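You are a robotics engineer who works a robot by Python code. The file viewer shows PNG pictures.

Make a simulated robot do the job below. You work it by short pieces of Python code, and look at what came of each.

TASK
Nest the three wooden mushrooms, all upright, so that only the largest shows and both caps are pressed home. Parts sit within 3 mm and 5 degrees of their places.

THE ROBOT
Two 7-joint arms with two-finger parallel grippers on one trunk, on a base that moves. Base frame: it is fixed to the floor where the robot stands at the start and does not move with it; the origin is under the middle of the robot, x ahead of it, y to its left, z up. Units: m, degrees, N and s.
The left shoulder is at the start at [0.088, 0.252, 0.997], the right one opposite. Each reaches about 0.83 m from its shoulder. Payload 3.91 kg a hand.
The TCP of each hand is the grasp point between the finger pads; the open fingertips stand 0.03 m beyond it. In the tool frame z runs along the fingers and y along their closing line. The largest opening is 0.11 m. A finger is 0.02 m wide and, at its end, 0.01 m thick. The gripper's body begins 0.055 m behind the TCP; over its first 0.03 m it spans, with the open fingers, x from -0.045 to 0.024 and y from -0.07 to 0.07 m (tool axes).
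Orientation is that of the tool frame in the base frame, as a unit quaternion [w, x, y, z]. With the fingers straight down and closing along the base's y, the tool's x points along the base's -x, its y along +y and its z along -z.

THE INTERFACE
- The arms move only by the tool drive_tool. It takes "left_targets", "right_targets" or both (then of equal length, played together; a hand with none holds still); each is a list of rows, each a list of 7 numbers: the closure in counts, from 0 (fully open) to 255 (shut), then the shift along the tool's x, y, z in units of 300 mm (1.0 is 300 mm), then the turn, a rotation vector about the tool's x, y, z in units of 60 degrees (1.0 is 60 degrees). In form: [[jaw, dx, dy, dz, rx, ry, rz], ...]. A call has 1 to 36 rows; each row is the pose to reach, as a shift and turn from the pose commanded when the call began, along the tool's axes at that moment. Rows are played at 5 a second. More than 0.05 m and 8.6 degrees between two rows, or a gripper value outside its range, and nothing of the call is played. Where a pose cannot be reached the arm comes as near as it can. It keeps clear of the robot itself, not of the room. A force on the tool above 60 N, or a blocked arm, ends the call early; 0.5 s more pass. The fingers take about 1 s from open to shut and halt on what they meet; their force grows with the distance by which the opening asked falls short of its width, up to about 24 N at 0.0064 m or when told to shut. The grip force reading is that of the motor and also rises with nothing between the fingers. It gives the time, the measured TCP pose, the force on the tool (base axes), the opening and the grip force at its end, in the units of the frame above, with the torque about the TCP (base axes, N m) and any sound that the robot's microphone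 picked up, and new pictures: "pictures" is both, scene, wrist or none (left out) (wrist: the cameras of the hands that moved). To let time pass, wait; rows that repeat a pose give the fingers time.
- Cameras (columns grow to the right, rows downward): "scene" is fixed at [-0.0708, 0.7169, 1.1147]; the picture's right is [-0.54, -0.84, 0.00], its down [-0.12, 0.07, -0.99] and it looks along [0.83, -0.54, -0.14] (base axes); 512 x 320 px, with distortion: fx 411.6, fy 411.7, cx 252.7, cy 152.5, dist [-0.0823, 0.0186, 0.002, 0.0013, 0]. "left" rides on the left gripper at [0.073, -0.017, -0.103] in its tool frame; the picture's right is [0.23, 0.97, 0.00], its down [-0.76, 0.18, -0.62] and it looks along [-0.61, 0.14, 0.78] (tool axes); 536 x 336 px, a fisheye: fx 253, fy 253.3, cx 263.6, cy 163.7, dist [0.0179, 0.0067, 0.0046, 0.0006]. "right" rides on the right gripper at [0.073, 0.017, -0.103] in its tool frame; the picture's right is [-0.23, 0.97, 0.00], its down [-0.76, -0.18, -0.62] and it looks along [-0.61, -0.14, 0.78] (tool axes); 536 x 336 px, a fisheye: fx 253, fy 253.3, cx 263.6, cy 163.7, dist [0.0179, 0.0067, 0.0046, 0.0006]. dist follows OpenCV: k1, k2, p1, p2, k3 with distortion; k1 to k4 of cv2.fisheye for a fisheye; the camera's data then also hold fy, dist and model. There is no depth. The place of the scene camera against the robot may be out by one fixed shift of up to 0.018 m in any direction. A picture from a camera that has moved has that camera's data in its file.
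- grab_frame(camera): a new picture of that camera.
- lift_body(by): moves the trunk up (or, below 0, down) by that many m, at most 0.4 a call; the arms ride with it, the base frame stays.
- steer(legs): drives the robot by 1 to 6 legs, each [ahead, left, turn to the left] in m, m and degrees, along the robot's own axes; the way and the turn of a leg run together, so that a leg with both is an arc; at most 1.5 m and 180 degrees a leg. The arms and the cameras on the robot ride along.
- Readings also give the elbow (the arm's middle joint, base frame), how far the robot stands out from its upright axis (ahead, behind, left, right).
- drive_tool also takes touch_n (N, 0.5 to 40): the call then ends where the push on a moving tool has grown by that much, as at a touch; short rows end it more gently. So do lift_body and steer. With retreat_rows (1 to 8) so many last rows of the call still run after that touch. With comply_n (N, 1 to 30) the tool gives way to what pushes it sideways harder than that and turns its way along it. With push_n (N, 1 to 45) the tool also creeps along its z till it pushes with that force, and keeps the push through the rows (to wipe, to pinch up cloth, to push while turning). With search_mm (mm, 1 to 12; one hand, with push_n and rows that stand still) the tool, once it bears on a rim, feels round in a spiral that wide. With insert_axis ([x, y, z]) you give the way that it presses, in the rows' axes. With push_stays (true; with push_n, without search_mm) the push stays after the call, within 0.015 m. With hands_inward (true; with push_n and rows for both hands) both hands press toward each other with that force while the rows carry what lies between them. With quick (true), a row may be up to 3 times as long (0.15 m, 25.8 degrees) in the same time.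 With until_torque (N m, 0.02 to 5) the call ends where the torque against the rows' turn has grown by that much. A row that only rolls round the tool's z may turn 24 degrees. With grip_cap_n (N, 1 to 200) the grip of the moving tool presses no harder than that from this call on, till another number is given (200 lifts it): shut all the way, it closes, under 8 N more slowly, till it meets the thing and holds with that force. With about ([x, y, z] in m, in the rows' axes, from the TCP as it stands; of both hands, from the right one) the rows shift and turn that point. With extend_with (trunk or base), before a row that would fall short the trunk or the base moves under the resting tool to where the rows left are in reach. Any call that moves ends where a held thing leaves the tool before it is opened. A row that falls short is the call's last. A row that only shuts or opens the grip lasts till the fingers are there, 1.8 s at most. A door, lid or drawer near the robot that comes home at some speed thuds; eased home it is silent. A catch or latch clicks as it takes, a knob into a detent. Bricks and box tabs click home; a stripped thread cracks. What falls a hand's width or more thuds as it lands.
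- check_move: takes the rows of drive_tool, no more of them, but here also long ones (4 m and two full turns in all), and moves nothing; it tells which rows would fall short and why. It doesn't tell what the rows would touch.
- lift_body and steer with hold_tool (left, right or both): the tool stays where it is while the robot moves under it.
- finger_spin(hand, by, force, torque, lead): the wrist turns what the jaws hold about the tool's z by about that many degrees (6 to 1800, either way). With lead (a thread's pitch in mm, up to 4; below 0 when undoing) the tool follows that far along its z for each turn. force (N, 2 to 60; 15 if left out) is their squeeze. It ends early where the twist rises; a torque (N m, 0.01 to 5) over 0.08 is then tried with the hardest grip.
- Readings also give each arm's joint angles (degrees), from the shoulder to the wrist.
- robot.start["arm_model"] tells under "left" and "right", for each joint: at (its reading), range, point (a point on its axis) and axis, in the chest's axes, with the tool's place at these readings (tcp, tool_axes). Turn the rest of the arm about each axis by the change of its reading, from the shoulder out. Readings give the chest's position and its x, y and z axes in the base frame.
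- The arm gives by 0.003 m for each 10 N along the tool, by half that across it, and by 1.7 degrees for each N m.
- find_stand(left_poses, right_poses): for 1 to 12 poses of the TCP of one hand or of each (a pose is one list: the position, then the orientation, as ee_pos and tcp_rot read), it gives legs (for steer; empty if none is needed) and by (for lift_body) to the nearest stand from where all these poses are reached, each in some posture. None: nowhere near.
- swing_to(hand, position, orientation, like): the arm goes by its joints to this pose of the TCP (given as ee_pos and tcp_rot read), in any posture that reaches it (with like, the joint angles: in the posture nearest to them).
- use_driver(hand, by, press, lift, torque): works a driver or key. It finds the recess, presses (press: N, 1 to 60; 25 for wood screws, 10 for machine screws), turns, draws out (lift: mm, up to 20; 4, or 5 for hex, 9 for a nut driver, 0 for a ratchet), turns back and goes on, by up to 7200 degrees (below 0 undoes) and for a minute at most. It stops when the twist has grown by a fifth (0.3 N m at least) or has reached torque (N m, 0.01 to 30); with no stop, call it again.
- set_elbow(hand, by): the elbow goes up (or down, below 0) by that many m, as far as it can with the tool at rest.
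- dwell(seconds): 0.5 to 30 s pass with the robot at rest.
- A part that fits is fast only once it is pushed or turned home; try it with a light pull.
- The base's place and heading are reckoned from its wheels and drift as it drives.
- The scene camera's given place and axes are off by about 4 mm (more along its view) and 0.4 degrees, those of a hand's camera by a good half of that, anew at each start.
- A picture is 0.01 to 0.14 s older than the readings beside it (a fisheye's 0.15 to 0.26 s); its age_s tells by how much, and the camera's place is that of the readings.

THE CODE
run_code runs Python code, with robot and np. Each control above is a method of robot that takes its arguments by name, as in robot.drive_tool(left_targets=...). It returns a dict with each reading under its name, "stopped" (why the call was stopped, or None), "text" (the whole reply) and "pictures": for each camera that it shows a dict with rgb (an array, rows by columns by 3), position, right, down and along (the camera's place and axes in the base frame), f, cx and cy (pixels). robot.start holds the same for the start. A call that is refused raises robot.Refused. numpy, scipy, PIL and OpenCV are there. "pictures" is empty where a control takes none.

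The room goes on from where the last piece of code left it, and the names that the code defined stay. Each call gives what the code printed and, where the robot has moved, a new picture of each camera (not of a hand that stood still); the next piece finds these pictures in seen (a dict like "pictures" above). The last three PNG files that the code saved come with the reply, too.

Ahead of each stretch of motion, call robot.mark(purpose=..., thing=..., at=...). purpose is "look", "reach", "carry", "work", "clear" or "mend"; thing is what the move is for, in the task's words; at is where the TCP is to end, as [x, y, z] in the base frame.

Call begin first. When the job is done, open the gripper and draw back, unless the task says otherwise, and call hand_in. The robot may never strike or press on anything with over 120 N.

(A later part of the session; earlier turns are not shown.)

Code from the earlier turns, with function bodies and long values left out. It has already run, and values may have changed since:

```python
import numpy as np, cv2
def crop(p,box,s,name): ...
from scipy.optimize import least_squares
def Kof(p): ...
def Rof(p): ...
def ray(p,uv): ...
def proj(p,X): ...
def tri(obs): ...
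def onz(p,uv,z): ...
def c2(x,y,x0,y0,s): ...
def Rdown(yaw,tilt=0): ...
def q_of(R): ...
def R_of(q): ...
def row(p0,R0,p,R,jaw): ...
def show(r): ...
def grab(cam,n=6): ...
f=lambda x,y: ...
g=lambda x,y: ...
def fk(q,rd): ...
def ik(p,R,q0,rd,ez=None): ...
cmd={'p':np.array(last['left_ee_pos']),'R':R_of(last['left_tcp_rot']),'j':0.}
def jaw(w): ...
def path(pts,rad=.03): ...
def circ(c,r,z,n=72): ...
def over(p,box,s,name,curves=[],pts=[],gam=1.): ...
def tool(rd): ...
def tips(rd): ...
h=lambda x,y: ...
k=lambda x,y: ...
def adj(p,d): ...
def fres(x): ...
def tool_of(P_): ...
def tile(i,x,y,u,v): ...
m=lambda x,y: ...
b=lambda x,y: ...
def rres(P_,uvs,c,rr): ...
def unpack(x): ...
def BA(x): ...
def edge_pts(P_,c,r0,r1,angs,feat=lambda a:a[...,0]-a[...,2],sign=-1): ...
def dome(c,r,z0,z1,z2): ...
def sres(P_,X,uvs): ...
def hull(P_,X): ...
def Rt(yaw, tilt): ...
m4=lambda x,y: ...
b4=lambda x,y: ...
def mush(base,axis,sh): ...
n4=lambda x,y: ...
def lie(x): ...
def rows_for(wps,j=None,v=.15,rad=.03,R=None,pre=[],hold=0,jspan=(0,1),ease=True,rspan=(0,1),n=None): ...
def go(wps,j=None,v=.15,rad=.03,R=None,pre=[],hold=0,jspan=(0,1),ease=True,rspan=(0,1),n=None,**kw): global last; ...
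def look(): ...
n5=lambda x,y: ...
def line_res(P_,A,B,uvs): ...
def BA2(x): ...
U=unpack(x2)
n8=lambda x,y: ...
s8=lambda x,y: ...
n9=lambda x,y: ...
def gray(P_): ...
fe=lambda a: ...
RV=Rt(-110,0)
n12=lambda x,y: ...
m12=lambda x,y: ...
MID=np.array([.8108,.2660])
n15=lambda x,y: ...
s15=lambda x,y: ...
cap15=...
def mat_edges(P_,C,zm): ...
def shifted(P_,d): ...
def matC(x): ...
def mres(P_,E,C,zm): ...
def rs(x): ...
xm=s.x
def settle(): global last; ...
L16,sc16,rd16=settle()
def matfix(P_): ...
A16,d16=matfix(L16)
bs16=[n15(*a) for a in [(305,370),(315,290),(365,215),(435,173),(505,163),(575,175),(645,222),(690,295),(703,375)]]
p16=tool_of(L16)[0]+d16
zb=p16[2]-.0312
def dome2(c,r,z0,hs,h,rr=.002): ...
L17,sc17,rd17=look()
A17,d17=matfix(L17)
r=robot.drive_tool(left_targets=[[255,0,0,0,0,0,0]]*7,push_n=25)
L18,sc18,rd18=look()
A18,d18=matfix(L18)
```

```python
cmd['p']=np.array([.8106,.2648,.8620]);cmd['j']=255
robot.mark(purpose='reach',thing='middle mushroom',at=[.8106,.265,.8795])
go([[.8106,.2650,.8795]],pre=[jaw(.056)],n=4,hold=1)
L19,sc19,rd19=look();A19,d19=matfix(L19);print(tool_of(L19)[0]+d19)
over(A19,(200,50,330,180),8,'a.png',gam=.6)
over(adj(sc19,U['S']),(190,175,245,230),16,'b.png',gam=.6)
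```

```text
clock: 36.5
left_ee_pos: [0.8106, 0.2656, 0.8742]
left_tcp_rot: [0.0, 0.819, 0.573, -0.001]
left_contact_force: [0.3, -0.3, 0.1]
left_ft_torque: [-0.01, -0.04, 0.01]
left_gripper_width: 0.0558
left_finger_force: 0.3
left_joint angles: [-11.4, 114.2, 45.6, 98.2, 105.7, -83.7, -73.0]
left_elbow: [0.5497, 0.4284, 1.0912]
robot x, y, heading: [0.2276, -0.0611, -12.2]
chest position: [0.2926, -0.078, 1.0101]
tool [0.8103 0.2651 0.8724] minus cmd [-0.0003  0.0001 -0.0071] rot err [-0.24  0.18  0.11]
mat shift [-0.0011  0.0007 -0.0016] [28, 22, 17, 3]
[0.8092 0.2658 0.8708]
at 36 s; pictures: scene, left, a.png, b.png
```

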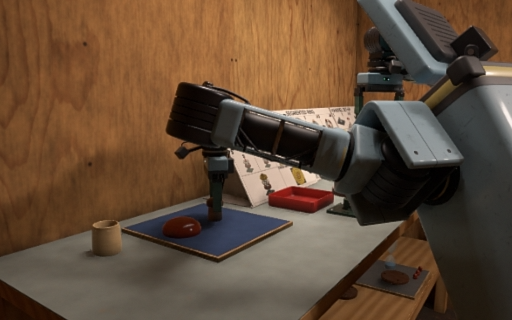

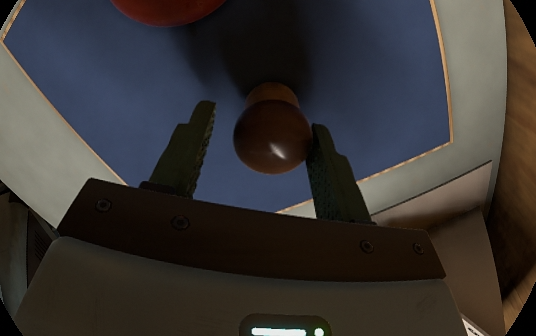

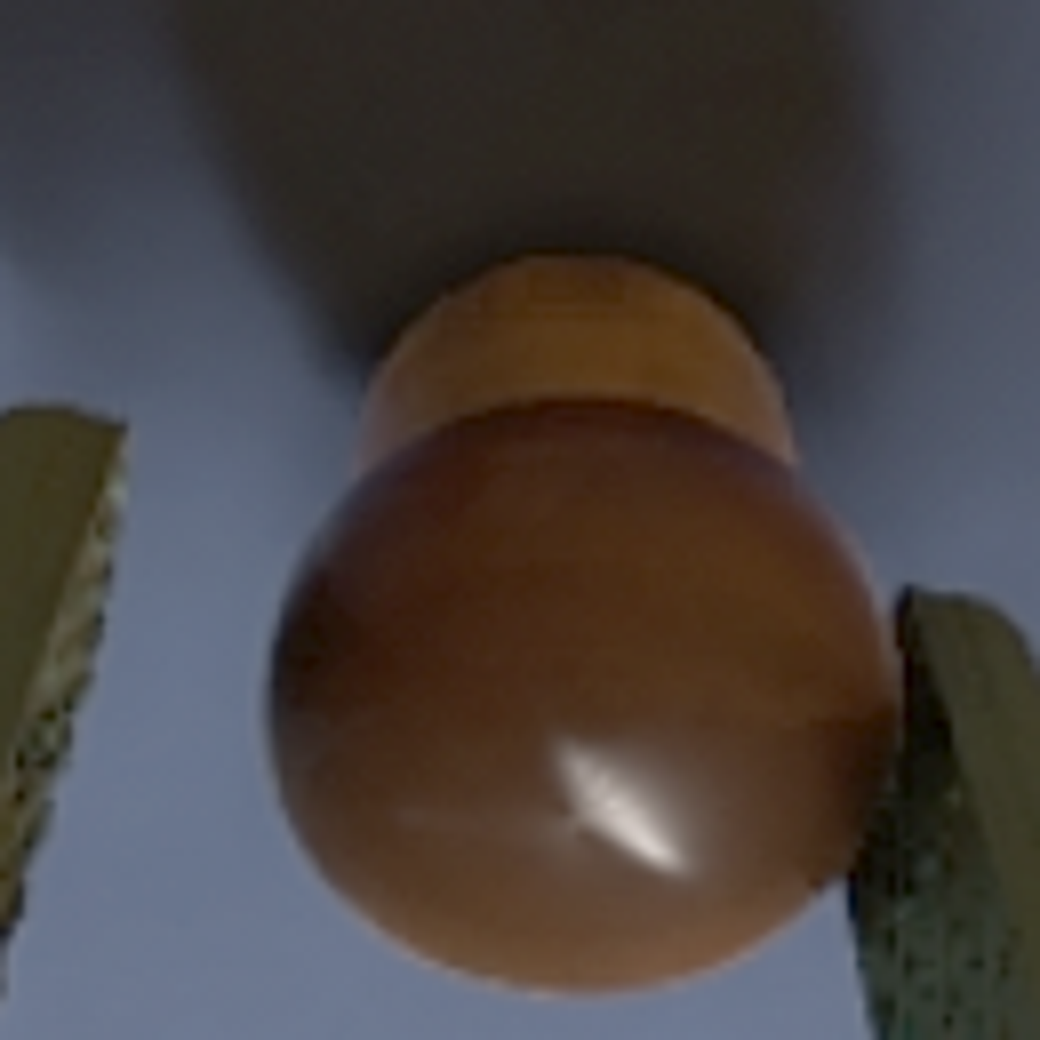

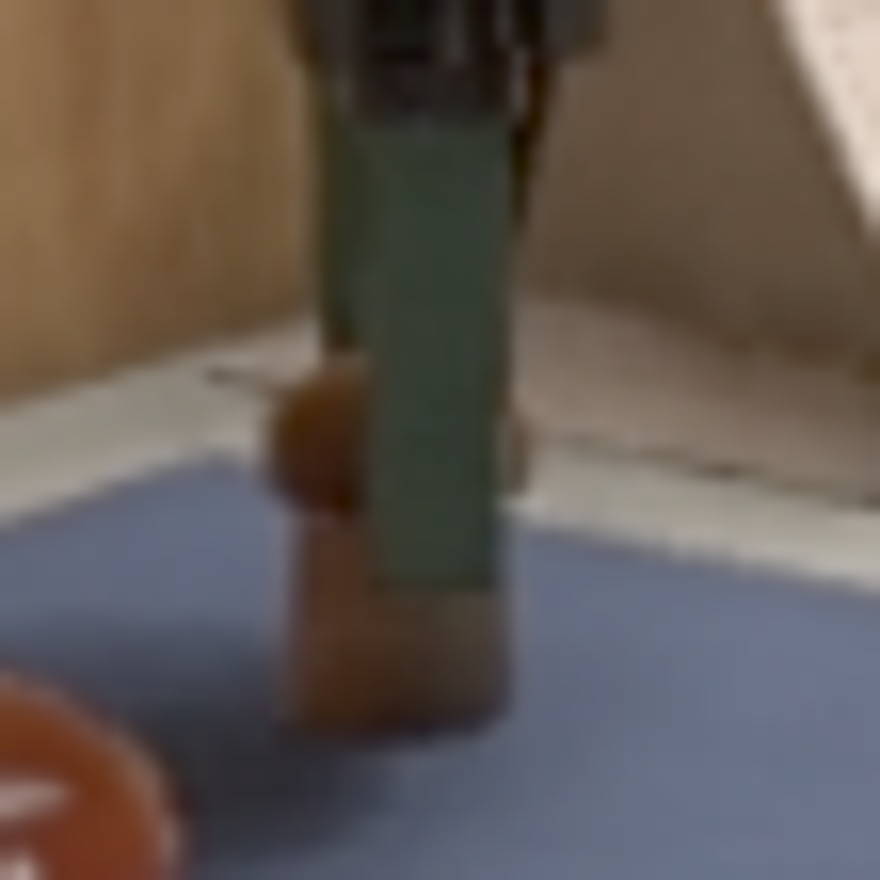

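```python
cap19=[n15(*a) for a in [(268,710),(290,580),(360,475),(470,412),(580,397),(700,418),(800,480),(870,570),(900,680),(830,900),(720,972),(580,997),(440,965),(320,865)]]
bs19=[n15(*a) for a in [(356,450),(380,370),(440,298),(510,260),(580,248),(660,262),(730,310),(780,390),(795,445)]]
p19=tool_of(L19)[0]+d19
s=least_squares(lambda x:sres(A19,dome2(x[:2],.0224,x[2],.006,.019,.0001),cap19),[*MID,.846],x_scale=.001);print('cap',s.x,s.fun.std(),RV.inv().apply(s.x-p19));cc=s.x
s=least_squares(lambda x:sres(A19,np.vstack([circ(x,.0188,x[2]),circ(x,.0173,.8462)]),bs19),[*MID,.812],x_scale=.001);print('base',s.x,s.fun.std(),RV.inv().apply(s.x-p19))
```

```text
cap [0.815  0.2632 0.8472] 0.4570778064431229 [-0.0005  0.0064  0.0237]
base [0.8157 0.264  0.8112] 0.28762688712985235 [0.0005 0.0068 0.0596]
at 36 s; pictures: none, as the robot has not moved
```

```python
cmd['p']=np.array([.8106,.2653,.8732])
tp=cmd['p']+RV.apply([-.0003,.0058,-.0066])
go([tp],j=255,n=3,hold=2,jspan=(.999,1),grip_cap_n=12)
L20,sc20,rd20=look();A20,d20=matfix(L20);p20=tool_of(L20)[0]+d20;print(p20)
over(A20,(200,50,330,180),8,'a.png',gam=.6)
over(adj(sc20,U['S']),(190,175,245,230),16,'b.png',gam=.6)
```

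```text
clock: 37.6
left_ee_pos: [0.8157, 0.2636, 0.8799]
left_tcp_rot: [0.0, 0.819, 0.573, -0.001]
left_contact_force: [-0.1, 0.1, 0.4]
left_mean force: [0.41, 0.24, 0.63]
left_ft_torque: [-0.04, 0.02, 0.0]
left_gripper_width: 0.0434
left_finger_force: 12.1
left_joint angles: [-11.4, 115.5, 46.0, 96.7, 106.6, -84.1, -73.4]
left_elbow: [0.555, 0.4239, 1.0916]
robot x, y, heading: [0.2276, -0.0611, -12.2]
chest position: [0.2926, -0.078, 1.0101]
tool [0.8166 0.2635 0.879 ] minus cmd [ 0.0006  0.0004 -0.0008] rot err [-0.15  0.09  0.12]
mat shift [-0.0019 -0.0001 -0.0005] [30, 22, 17, 4]
[0.8147 0.2634 0.8785]
at 38 s; pictures: scene, left, a.png, b.png
```

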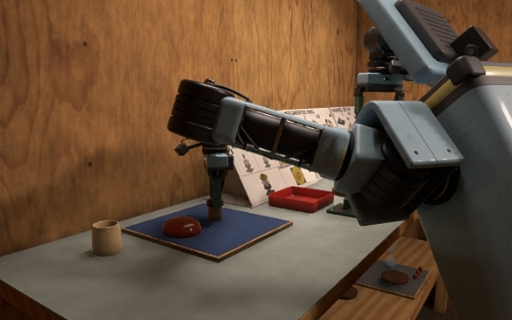

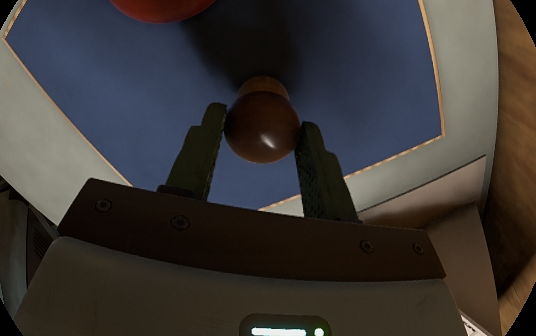

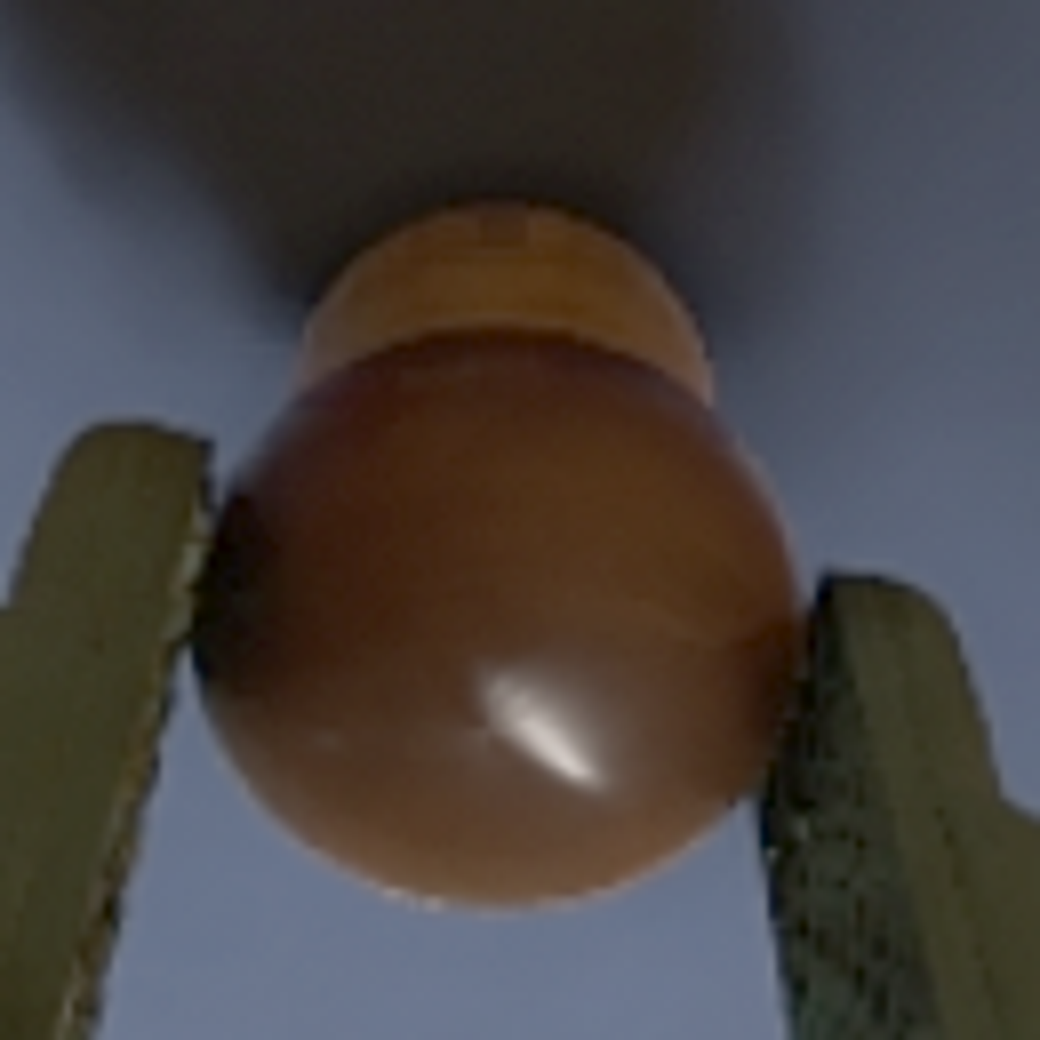

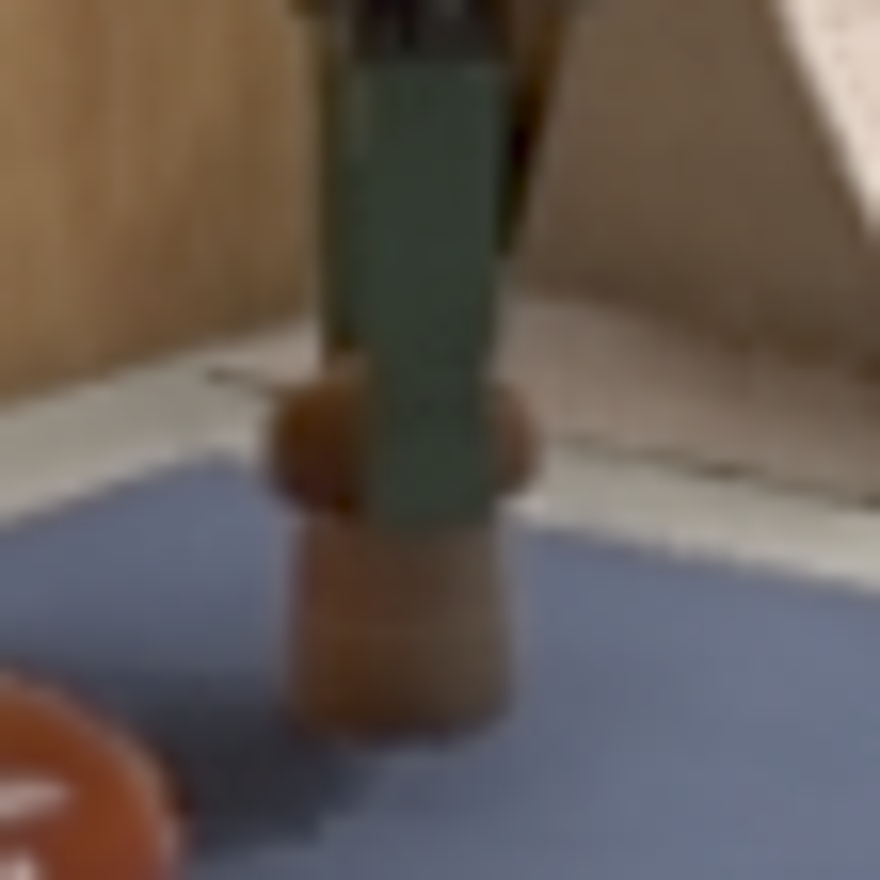

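```python
BIG=np.array([.7675,.543])
robot.mark(purpose='carry',thing='middle mushroom',at=[*map(float,BIG),.889])
go([cmd['p']+[0,0,.012]],n=3)
sc21=grab('scene');over(sc21,(190,175,245,230),16,'b.png',gam=.6)
```

```text
clock: 38.6
left_ee_pos: [0.816, 0.2635, 0.8923]
left_tcp_rot: [0.0, 0.819, 0.573, -0.001]
left_contact_force: [-0.6, -0.6, -0.6]
left_ft_torque: [0.02, -0.01, 0.0]
left_gripper_width: 0.0434
left_finger_force: 11.3
left_joint angles: [-10.3, 115.7, 46.4, 96.2, 107.3, -85.5, -73.7]
left_elbow: [0.5515, 0.4218, 1.0941]
robot x, y, heading: [0.2276, -0.0611, -12.2]
chest position: [0.2927, -0.078, 1.0101]
at 39 s; pictures: scene, left, b.png
```

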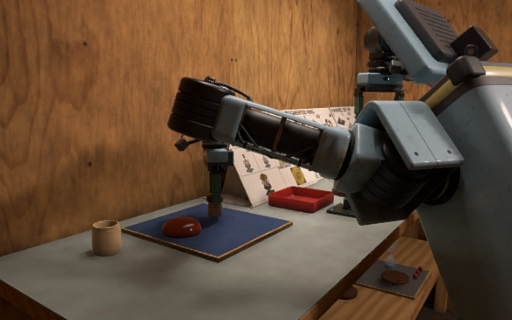

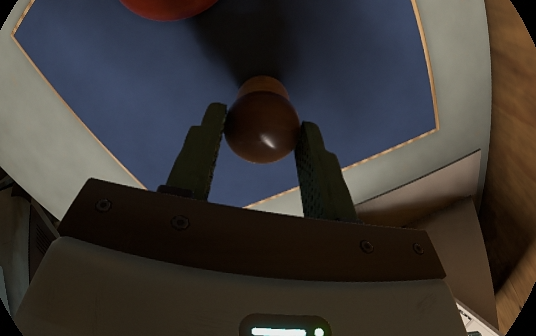

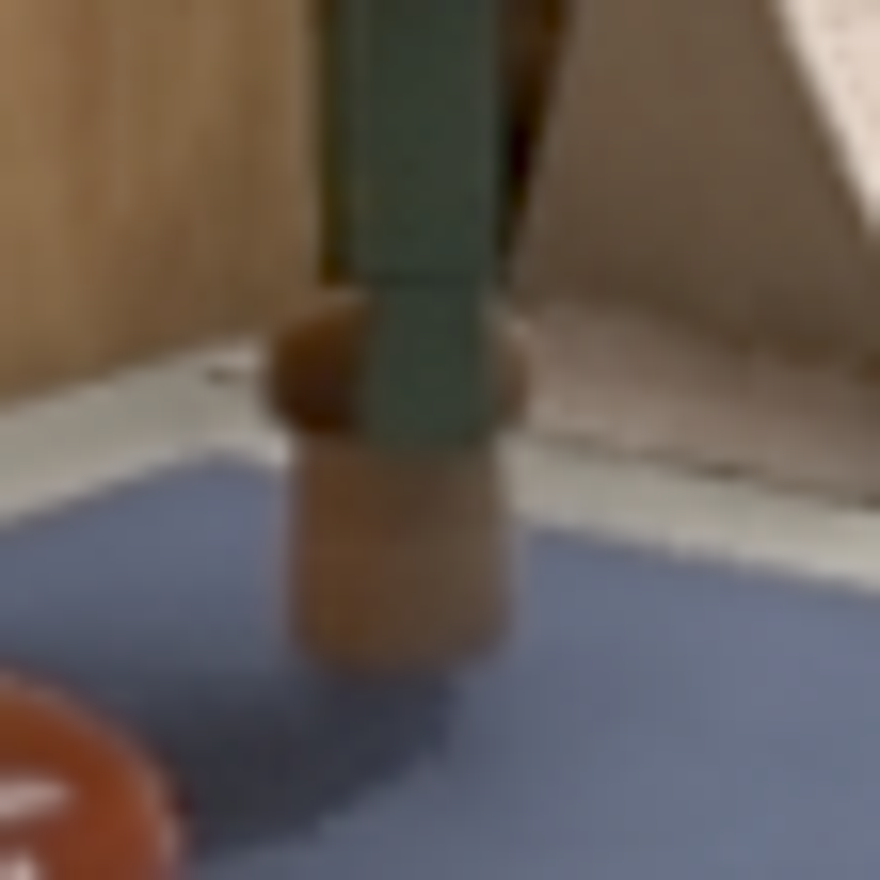

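```python
RB=Rt(-102,0)
wp=[[.814,.275,.955],[*BIG,.958],[*BIG,.937]]
rows,_,_=rows_for(wp,R=RB,v=.12,rad=.05);print(len(rows),robot.check_move(left_targets=rows)['text'])
go(wp,R=RB,v=.12,rad=.05,hold=2)
L22,sc22,rd22=look();A22,d22=matfix(L22);p22=tool_of(L22)[0]+d22;print(p22)
over(A22,(190,30,340,180),7,'a.png',[circ(BIG,.0245,.8575)],gam=.7)
over(adj(sc22,U['S']),(75,175,140,265),11,'b.png',gam=.6)
```

```text
15 every row is in reach
clock: 42.1
left_ee_pos: [0.7665, 0.5436, 0.9364]
left_tcp_rot: [-0.001, 0.778, 0.628, 0.002]
left_contact_force: [0.8, -0.3, -0.6]
left_mean force: [0.08, -0.08, -0.09]
left_ft_torque: [0.03, 0.02, 0.0]
left_gripper_width: 0.0434
left_finger_force: 11.5
left_joint angles: [9.0, 97.3, 41.2, 66.7, 90.2, -105.4, -109.4]
left_elbow: [0.4758, 0.4751, 1.0412]
robot x, y, heading: [0.2276, -0.0611, -12.2]
chest position: [0.2927, -0.078, 1.0101]
tool [0.7681 0.5443 0.9356] minus cmd [ 0.0006  0.0013 -0.0014] rot err [ 0.16 -0.07 -0.13]
mat shift [-0.0014 -0.0016  0.0003] [0, 0, 21, 19]
[0.7667 0.5426 0.9359]
at 42 s; pictures: scene, left, a.png, b.png
```

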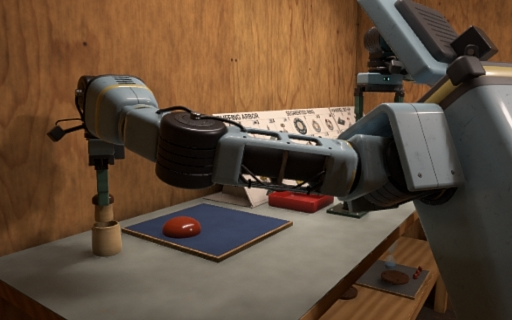

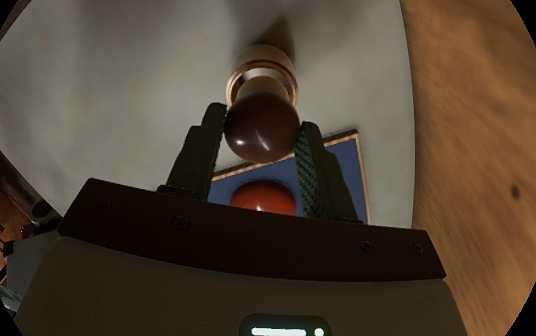

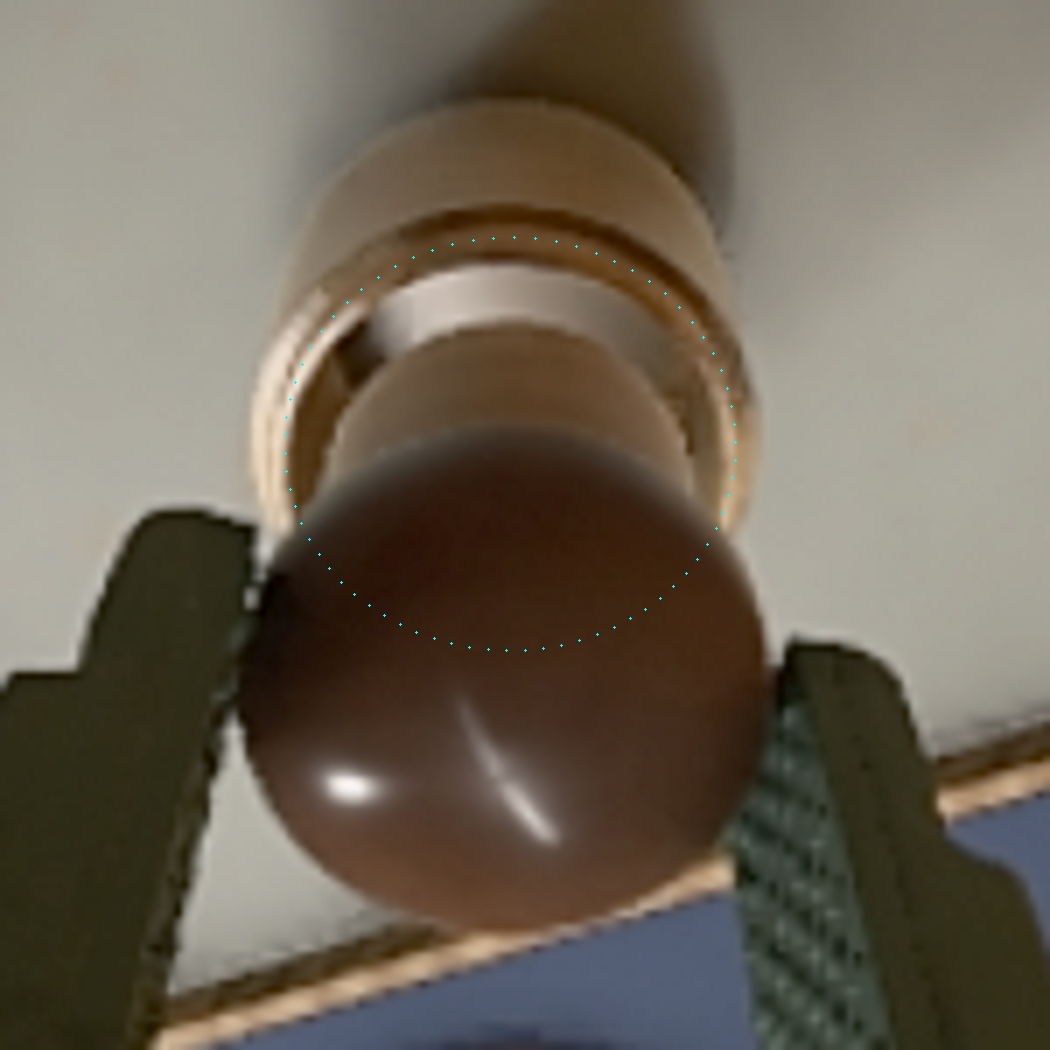

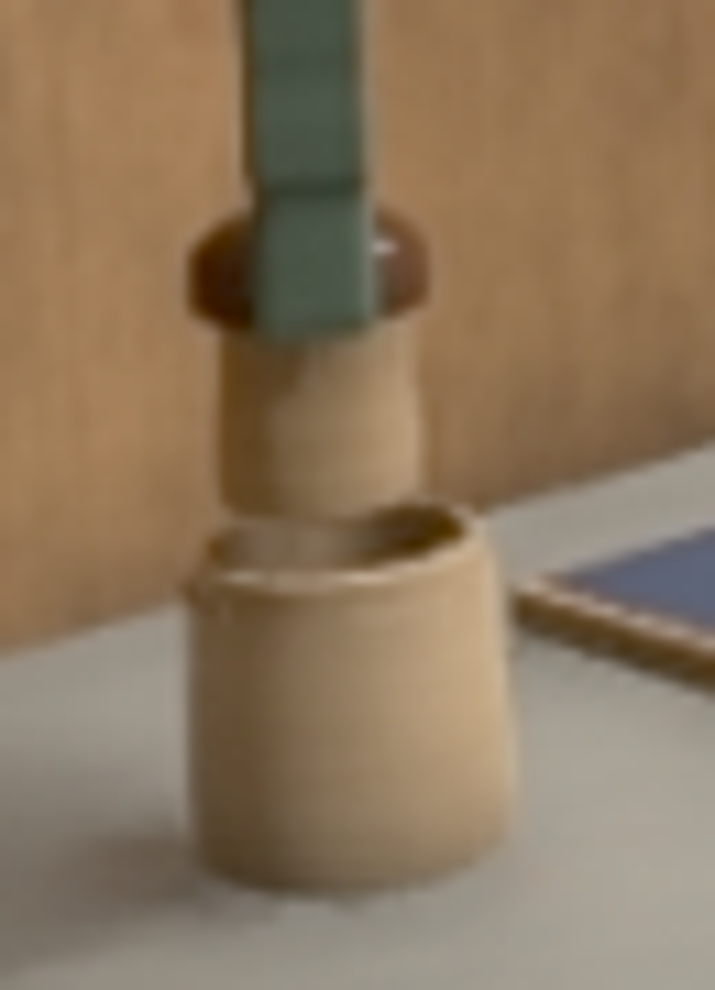

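```python
n22=lambda x,y:c2(x,y,190,30,7); s22=lambda x,y:c2(x,y,75,175,11)
rim22=[n22(*a) for a in [(294,515),(287,450),(305,380),(355,320),(420,278),(505,261),(590,277),(660,322),(708,390),(727,460),(722,515)]]
cap22=[n22(*a) for a in [(238,690),(270,560),(330,487),(410,442),(505,425),(600,443),(690,500),(745,575),(768,650),(725,830),(630,908),(505,935),(380,905),(285,820)]]
s=least_squares(lambda x:rres(A22,rim22,np.r_[x[:2],.8575],x[2]),[*BIG,.024],x_scale=.001);print('rim',s.x,s.fun.std());cb=s.x
s=least_squares(lambda x:sres(A22,dome2(x[:2],x[2],p22[2]-.032,.006,.019,.001),cap22),[*BIG,.022],x_scale=.001);print('cap',s.x,s.fun.std());cc=s.x
print('tool-frame move',RB.inv().apply(np.r_[cb[:2]-cc[:2],0]))
AS22=adj(sc22,U['S'])
pr=proj(AS22,[*BIG,.9105])-proj(AS22,[*BIG,.8575]);obs=np.array(s22(309,275))-s22(337,545);print(pr,obs)
print(proj(AS22,np.r_[BIG,.8575]+RB.apply([.001,0,0]))-proj(AS22,[*BIG,.8575]))
pr=proj(AS22,[*BIG,.875])-proj(AS22,[*BIG,.835]);print(pr,(np.array([322,460])-[346,660])/11)
```

```text
rim [0.7671 0.5407 0.0241] 0.22775312217995441
cap [0.7667 0.5429 0.0224] 0.3500745095445678
tool-frame move [-0.002   0.0008  0.    ]
[ -1.2532 -24.9184] [ -2.5455 -24.5455]
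[-0.5013  0.0449]
[ -0.9721 -18.5939] [ -2.1818 -18.1818]
at 42 s; pictures: none, as the robot has not moved
```

```python
t=cmd['p']+RB.apply([-.0023,.0008,0])
go([[t[0],t[1],.928],[t[0],t[1],.890]],n=10,rad=.003,ease=False,hold=1,touch_n=4)
L23,sc23,rd23=look();A23,d23=matfix(L23);p23=tool_of(L23)[0]+d23;print(p23)
over(A23,(190,40,340,190),7,'a.png',gam=.7)
over(adj(sc23,U['S']),(75,175,140,265),11,'b.png',gam=.6)
```

```text
clock: 44.5
left_ee_pos: [0.7676, 0.5413, 0.8907]
left_tcp_rot: [-0.001, 0.778, 0.628, 0.002]
left_contact_force: [0.6, 0.6, 0.1]
left_ft_torque: [-0.03, -0.01, -0.02]
left_gripper_width: 0.0434
left_finger_force: 11.8
left_joint angles: [7.2, 93.8, 39.0, 70.4, 89.5, -100.7, -107.8]
left_elbow: [0.4702, 0.4822, 1.0215]
robot x, y, heading: [0.2276, -0.0611, -12.2]
chest position: [0.2927, -0.0779, 1.0101]
tool [0.7672 0.5411 0.8897] minus cmd [-0.0006  0.0005 -0.0003] rot err [ 0.2  -0.08 -0.18]
mat shift [ 0.0003 -0.0019  0.0016] [0, 0, 14, 13]
[0.7676 0.5392 0.8913]
at 45 s; pictures: scene, left, a.png, b.png
```

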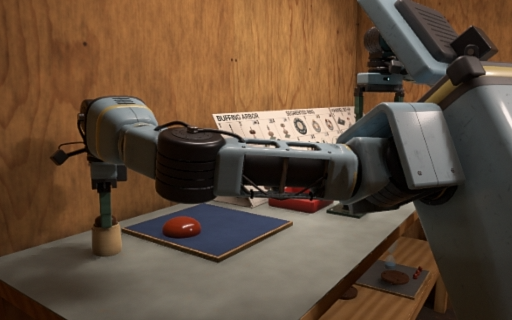

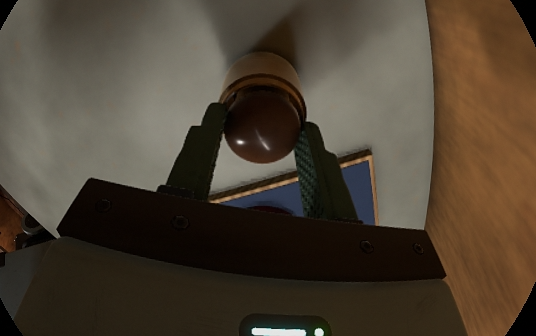

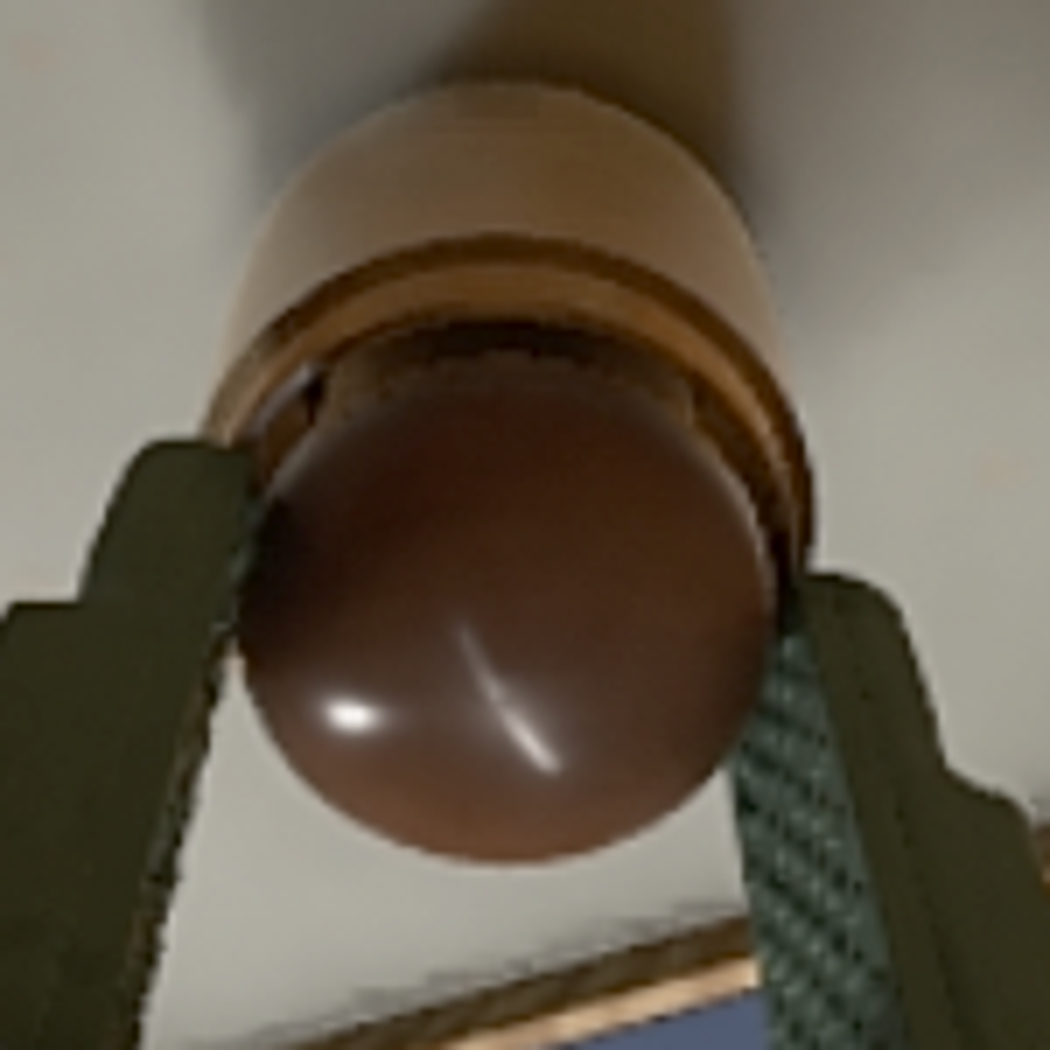

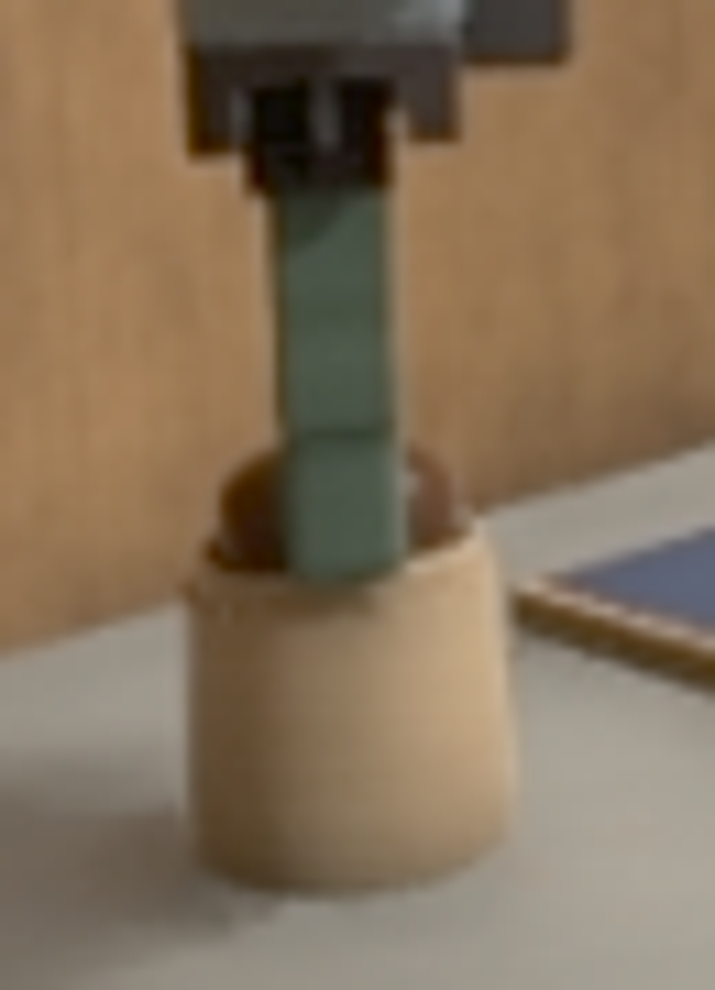

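```python
go([cmd['p']+RB.apply([.0006,0.0002,.002])],n=1,hold=1,ease=False)
robot.mark(purpose='clear',thing='middle mushroom',at=list(map(float,cmd['p'])))
r=robot.drive_tool(left_targets=[[jaw(.0478),0,0,0,0,0,0]]*2);last=r;cmd['j']=jaw(.0478);print([l for l in r['text'].split('\n') if not l.startswith(('right','chest'))])
L24,sc24,rd24=look();A24=adj(L24,xm[:6])
over(A24,(190,40,340,190),7,'a.png',gam=.6)
over(adj(sc24,U['S']),(75,175,140,265),11,'b.png',gam=.6)
```

```text
clock: 45.0
left_ee_pos: [0.7675, 0.5411, 0.8904]
left_tcp_rot: [-0.001, 0.778, 0.628, 0.002]
left_contact_force: [0.3, 0.6, 2.3]
left_ft_torque: [0.0, 0.08, 0.0]
left_gripper_width: 0.0434
left_finger_force: 11.8
left_joint angles: [7.1, 93.8, 38.9, 70.4, 89.5, -100.5, -107.8]
left_elbow: [0.4702, 0.4822, 1.0215]
robot x, y, heading: [0.2276, -0.0611, -12.2]
chest position: [0.2924, -0.0782, 1.0102]
['clock: 46.0', 'left_ee_pos: [0.7673, 0.5409, 0.8896]', 'left_tcp_rot: [-0.002, 0.777, 0.63, 0.0]', 'left_contact_force: [0.3, 0.6, 3.9]', 'left_mean force: [0.19, 0.15, 3.82]', 'left_ft_torque: [0.03, 0.04, -0.04]', 'left_gripper_width: 0.048', 'left_finger_force: 1.5', 'left_joint angles: [6.8, 94.2, 38.7, 70.1, 89.9, -100.5, -107.5]', 'left_elbow: [0.4688, 0.4799, 1.0236]', "left joints allow a turn about the tool's z of: [60.0, -280.0]", 'trunk travel left (down, up): [-0.257, 0.257]', 'robot x, y, heading: [0.2276, -0.0611, -12.2]', 'stands out: [0.488, 0.321, 0.803, 0.321]']
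tool [0.7691 0.5403 0.8896] minus cmd [ 0.001  -0.0008  0.0016] rot err [0.06 0.21 0.17]
at 46 s; pictures: scene, left, a.png, b.png
```

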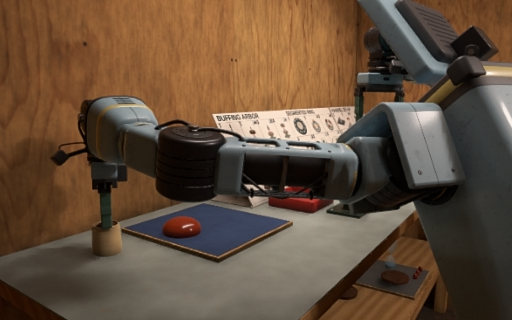

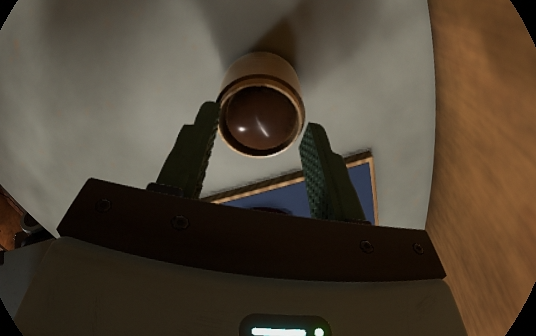

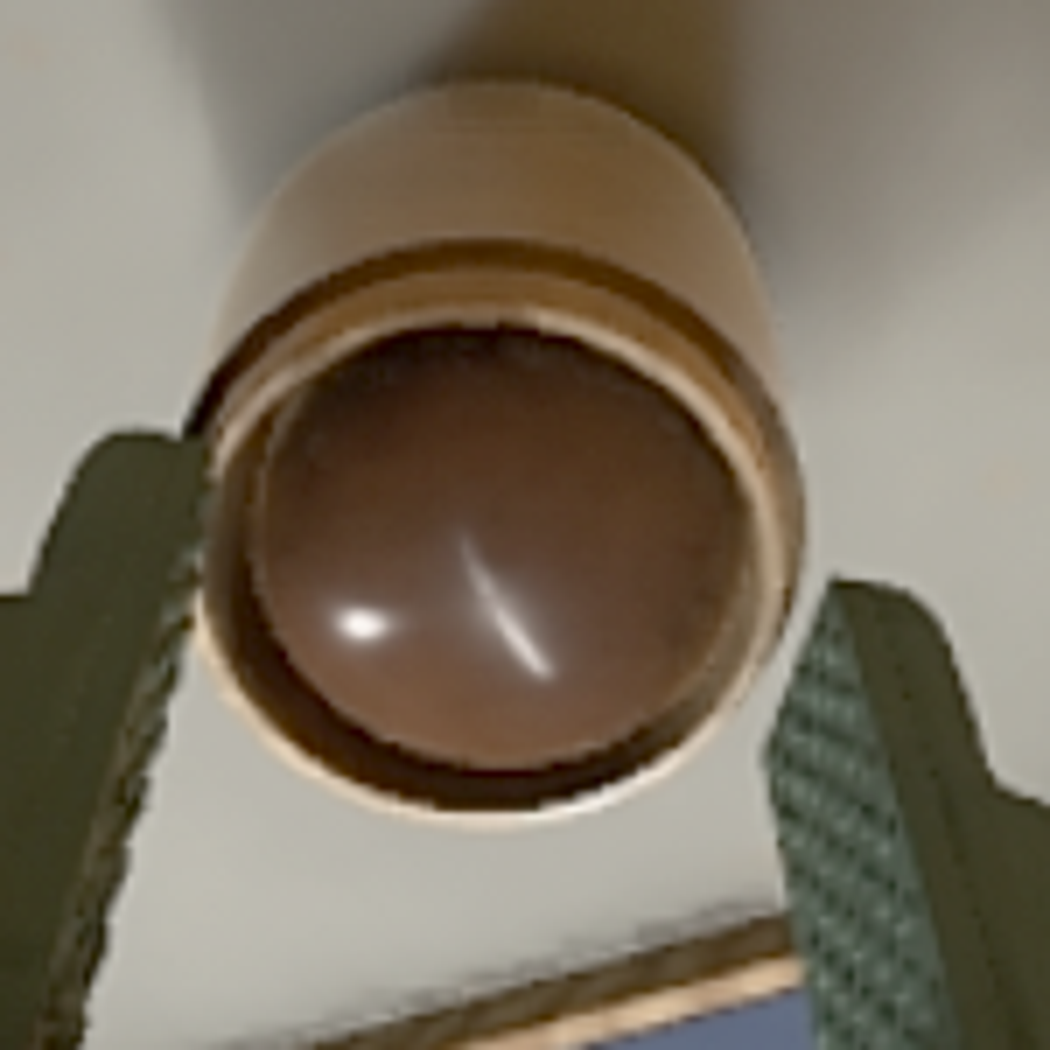

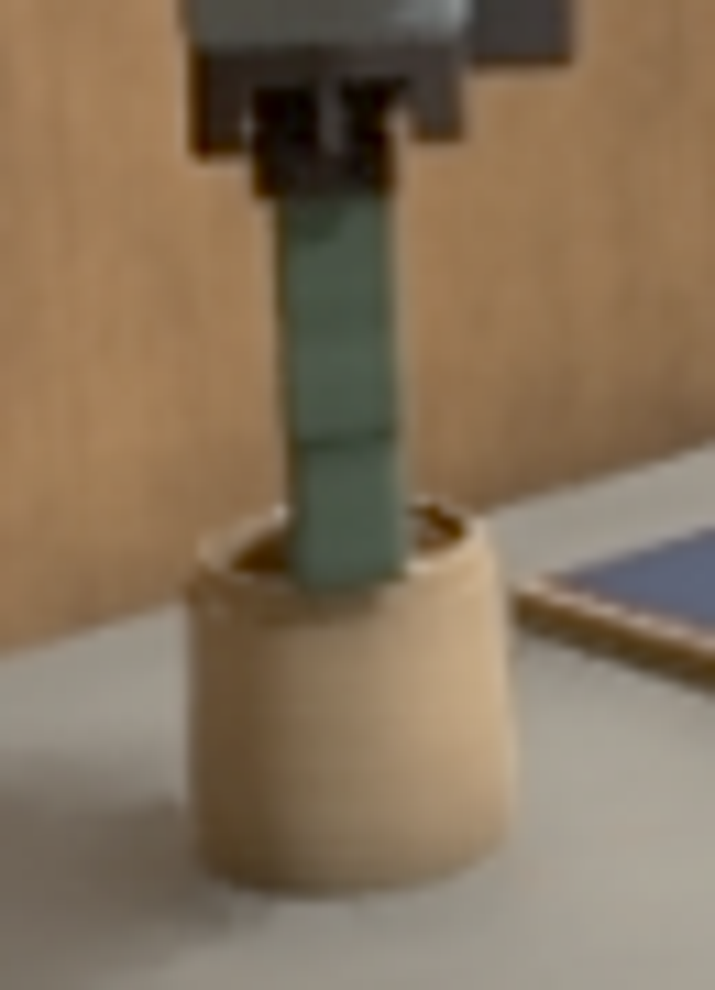

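```python
n24=lambda x,y:c2(x,y,190,40,7)
rim24=[n24(*a) for a in [(203,570),(225,465),(290,385),(380,335),(485,320),(600,345),(690,405),(748,490),(762,570),(735,665),(670,745),(580,797),(485,812),(380,795),(290,740),(225,660)]]
cap24=[n24(*a) for a in [(280,420),(253,490),(255,570),(290,655),(370,735),(500,774),(610,750),(690,685),(735,610),(752,530)]]
s=least_squares(lambda x:rres(A24,rim24,np.r_[x[:2],.8585],x[2]),[*BIG,.024],x_scale=.001);print('rim',s.x,s.fun.std());cb=s.x
s=least_squares(lambda x:sres(A24,dome2(x[:2],.0224,x[2],.006,.019,.001),cap24),[*BIG,.84],x_scale=.001);print('cap',s.x,s.fun.std(),s.x[:2]-cb[:2])
assert np.linalg.norm(s.x[:2]-cb[:2])<.0028
RC=np.array([.7702,.3725])
robot.mark(purpose='reach',thing='largest mushroom cap',at=[*map(float,RC),.843])
go([[*cmd['p'][:2],.925],[*RC,.915],[*RC,.875]],j=0,jspan=(.12,.7),v=.11,rad=.035,hold=2)
L25,sc25,rd25=look();A25,d25=matfix(L25);p25=tool_of(L25)[0]+d25;print(p25)
Xr=dome2(RC,.043,.8105,.010,.033,.002)
over(A25,(160,20,370,190),5,'a.png',[hull(A25,Xr)],gam=.6)
over(adj(sc25,U['S']),(80,185,215,265),8,'b.png',gam=.6)
```

```text
rim [0.7669 0.5419 0.0239] 0.24389556841110663
cap [0.7685 0.5408 0.844 ] 0.4130501092471552 [ 0.0017 -0.0011]
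clock: 48.7
left_ee_pos: [0.7708, 0.3717, 0.8754]
left_tcp_rot: [0.0, 0.776, 0.631, -0.002]
left_contact_force: [0.3, -0.1, 0.6]
left_mean force: [0.03, 0.51, -0.35]
left_ft_torque: [0.02, -0.01, 0.03]
left_gripper_width: 0.1097
left_finger_force: 0.0
left_joint angles: [1.0, 97.0, 41.1, 98.4, 96.9, -95.1, -76.8]
left_elbow: [0.483, 0.4756, 1.0352]
robot x, y, heading: [0.2276, -0.0611, -12.2]
chest position: [0.2927, -0.078, 1.0099]
tool [0.7695 0.3727 0.8744] minus cmd [-0.0007  0.0002 -0.0006] rot err [-0.25  0.26  0.23]
mat shift [ 0.0005 -0.001  -0.001 ] [6, 0, 36, 22]
[0.77   0.3717 0.8735]
at 49 s; pictures: scene, left, a.png, b.png
```

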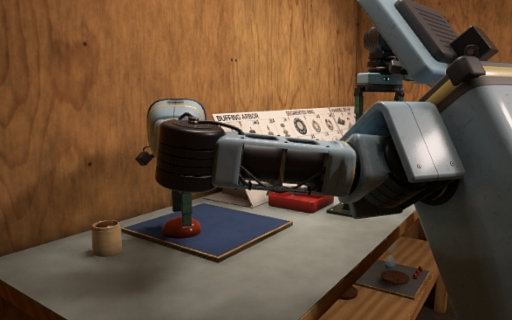

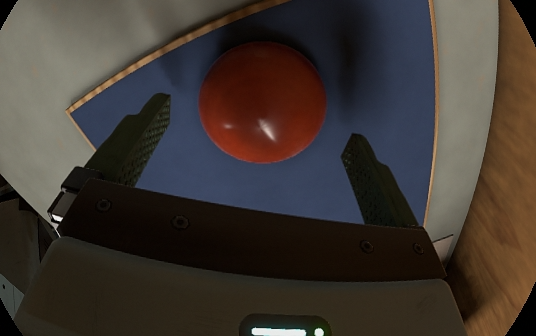

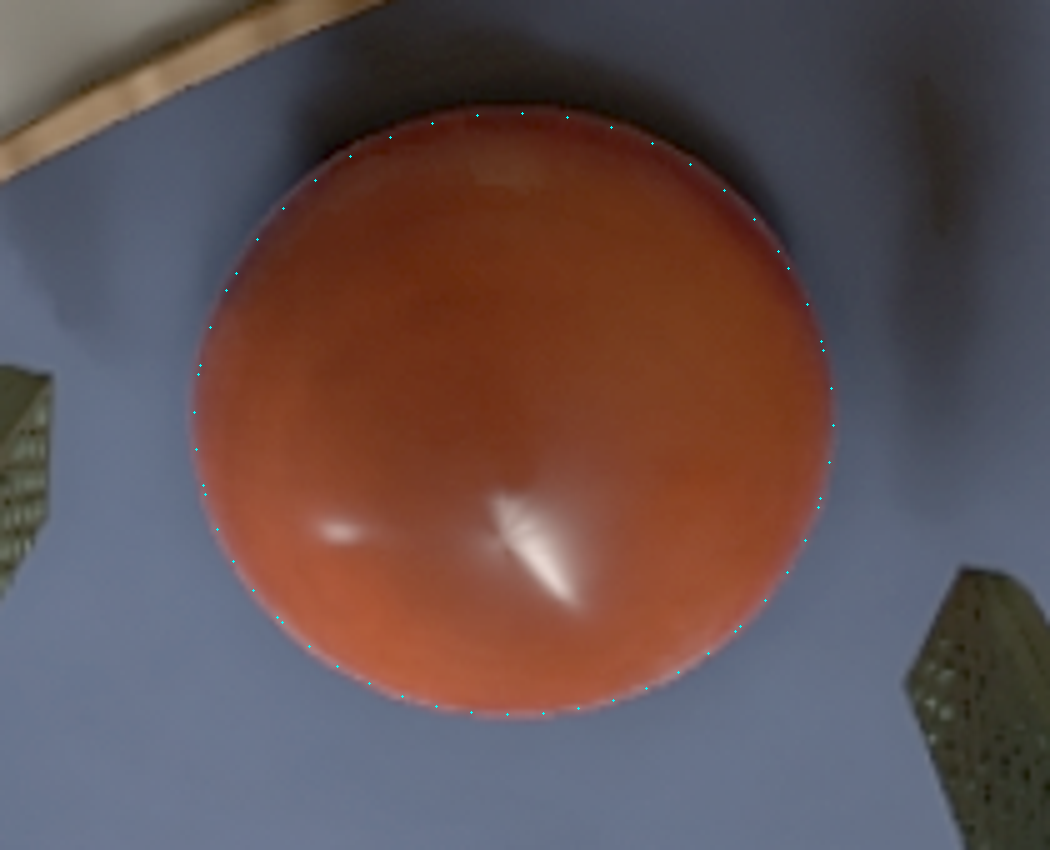

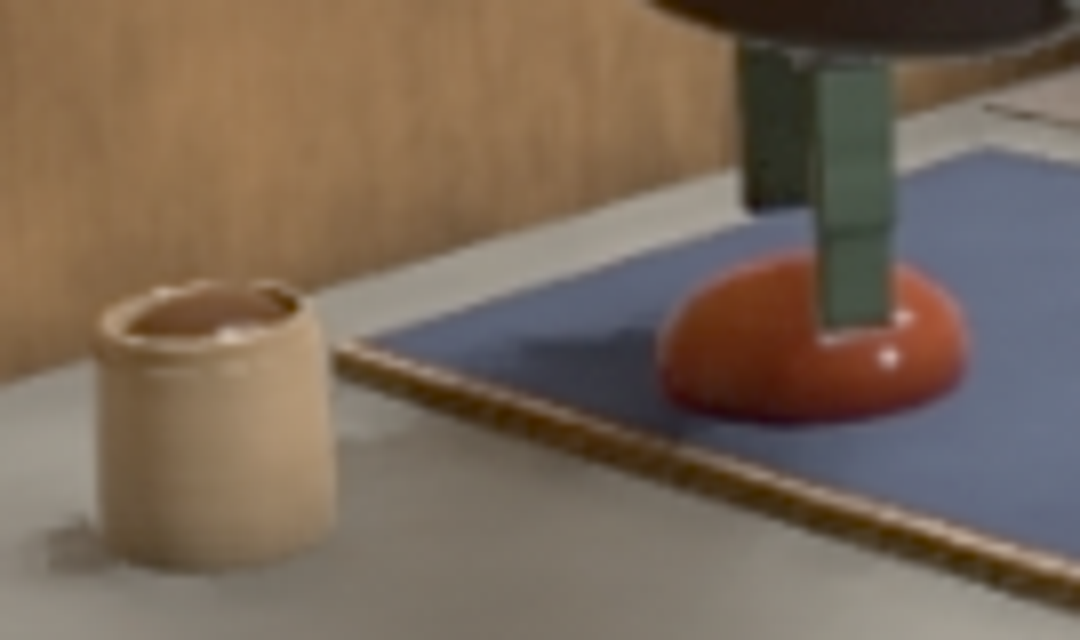

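```python
AS25=adj(sc25,U['S'])
o=np.array(s22(337,545))-proj(AS25,[*cb[:2],.8585]);q=dict(AS25);q['cx']+=o[0];q['cy']+=o[1]
over(q,(86,212,126,262),18,'a.png',[circ(cb,.0242,.8585),hull(q,dome2([.7685,.5408],.0224,.8415,.006,.0193,.001)),circ(cb,.029,.8015)],gam=.7)
q2=dict(AS22);o=np.array(s22(309,275))-proj(AS22,[*BIG,.9105]);q2['cx']+=o[0];q2['cy']+=o[1]
over(q2,(86,188,126,232),20,'b.png',[hull(q2,dome2(BIG,.0224,.9045,.006,.0193,.001)),circ(BIG,.0183,.8685)],gam=.7)
over(A24,(205,70,320,170),9,'c.png',[circ(cb,.0239,.8585),hull(A24,dome2([.7685,.5408],.0224,.844,.006,.019,.001)),hull(A24,dome2([.768,.540],.0224,.8415,.006,.019,.001))],gam=.5)
red25=edge_pts(L25,(263,102),52,72,np.arange(0,360,15),feat=lambda a:(a[...,0]-a[...,2])/(a.sum(-1)+30))
s=least_squares(lambda x:sres(A25,dome2(x[:2],x[2],.8105,.010,.033,.001),red25),[*RC,.043],x_scale=.001);print(s.x,s.fun.std(),RB.inv().apply(np.r_[s.x[:2],0]-p25))
```

```text
[0.7699 0.3728 0.0432] 0.9428387417361538 [ 0.0011 -0.0003  0.8735]
at 49 s; pictures: a.png, b.png, c.png
```

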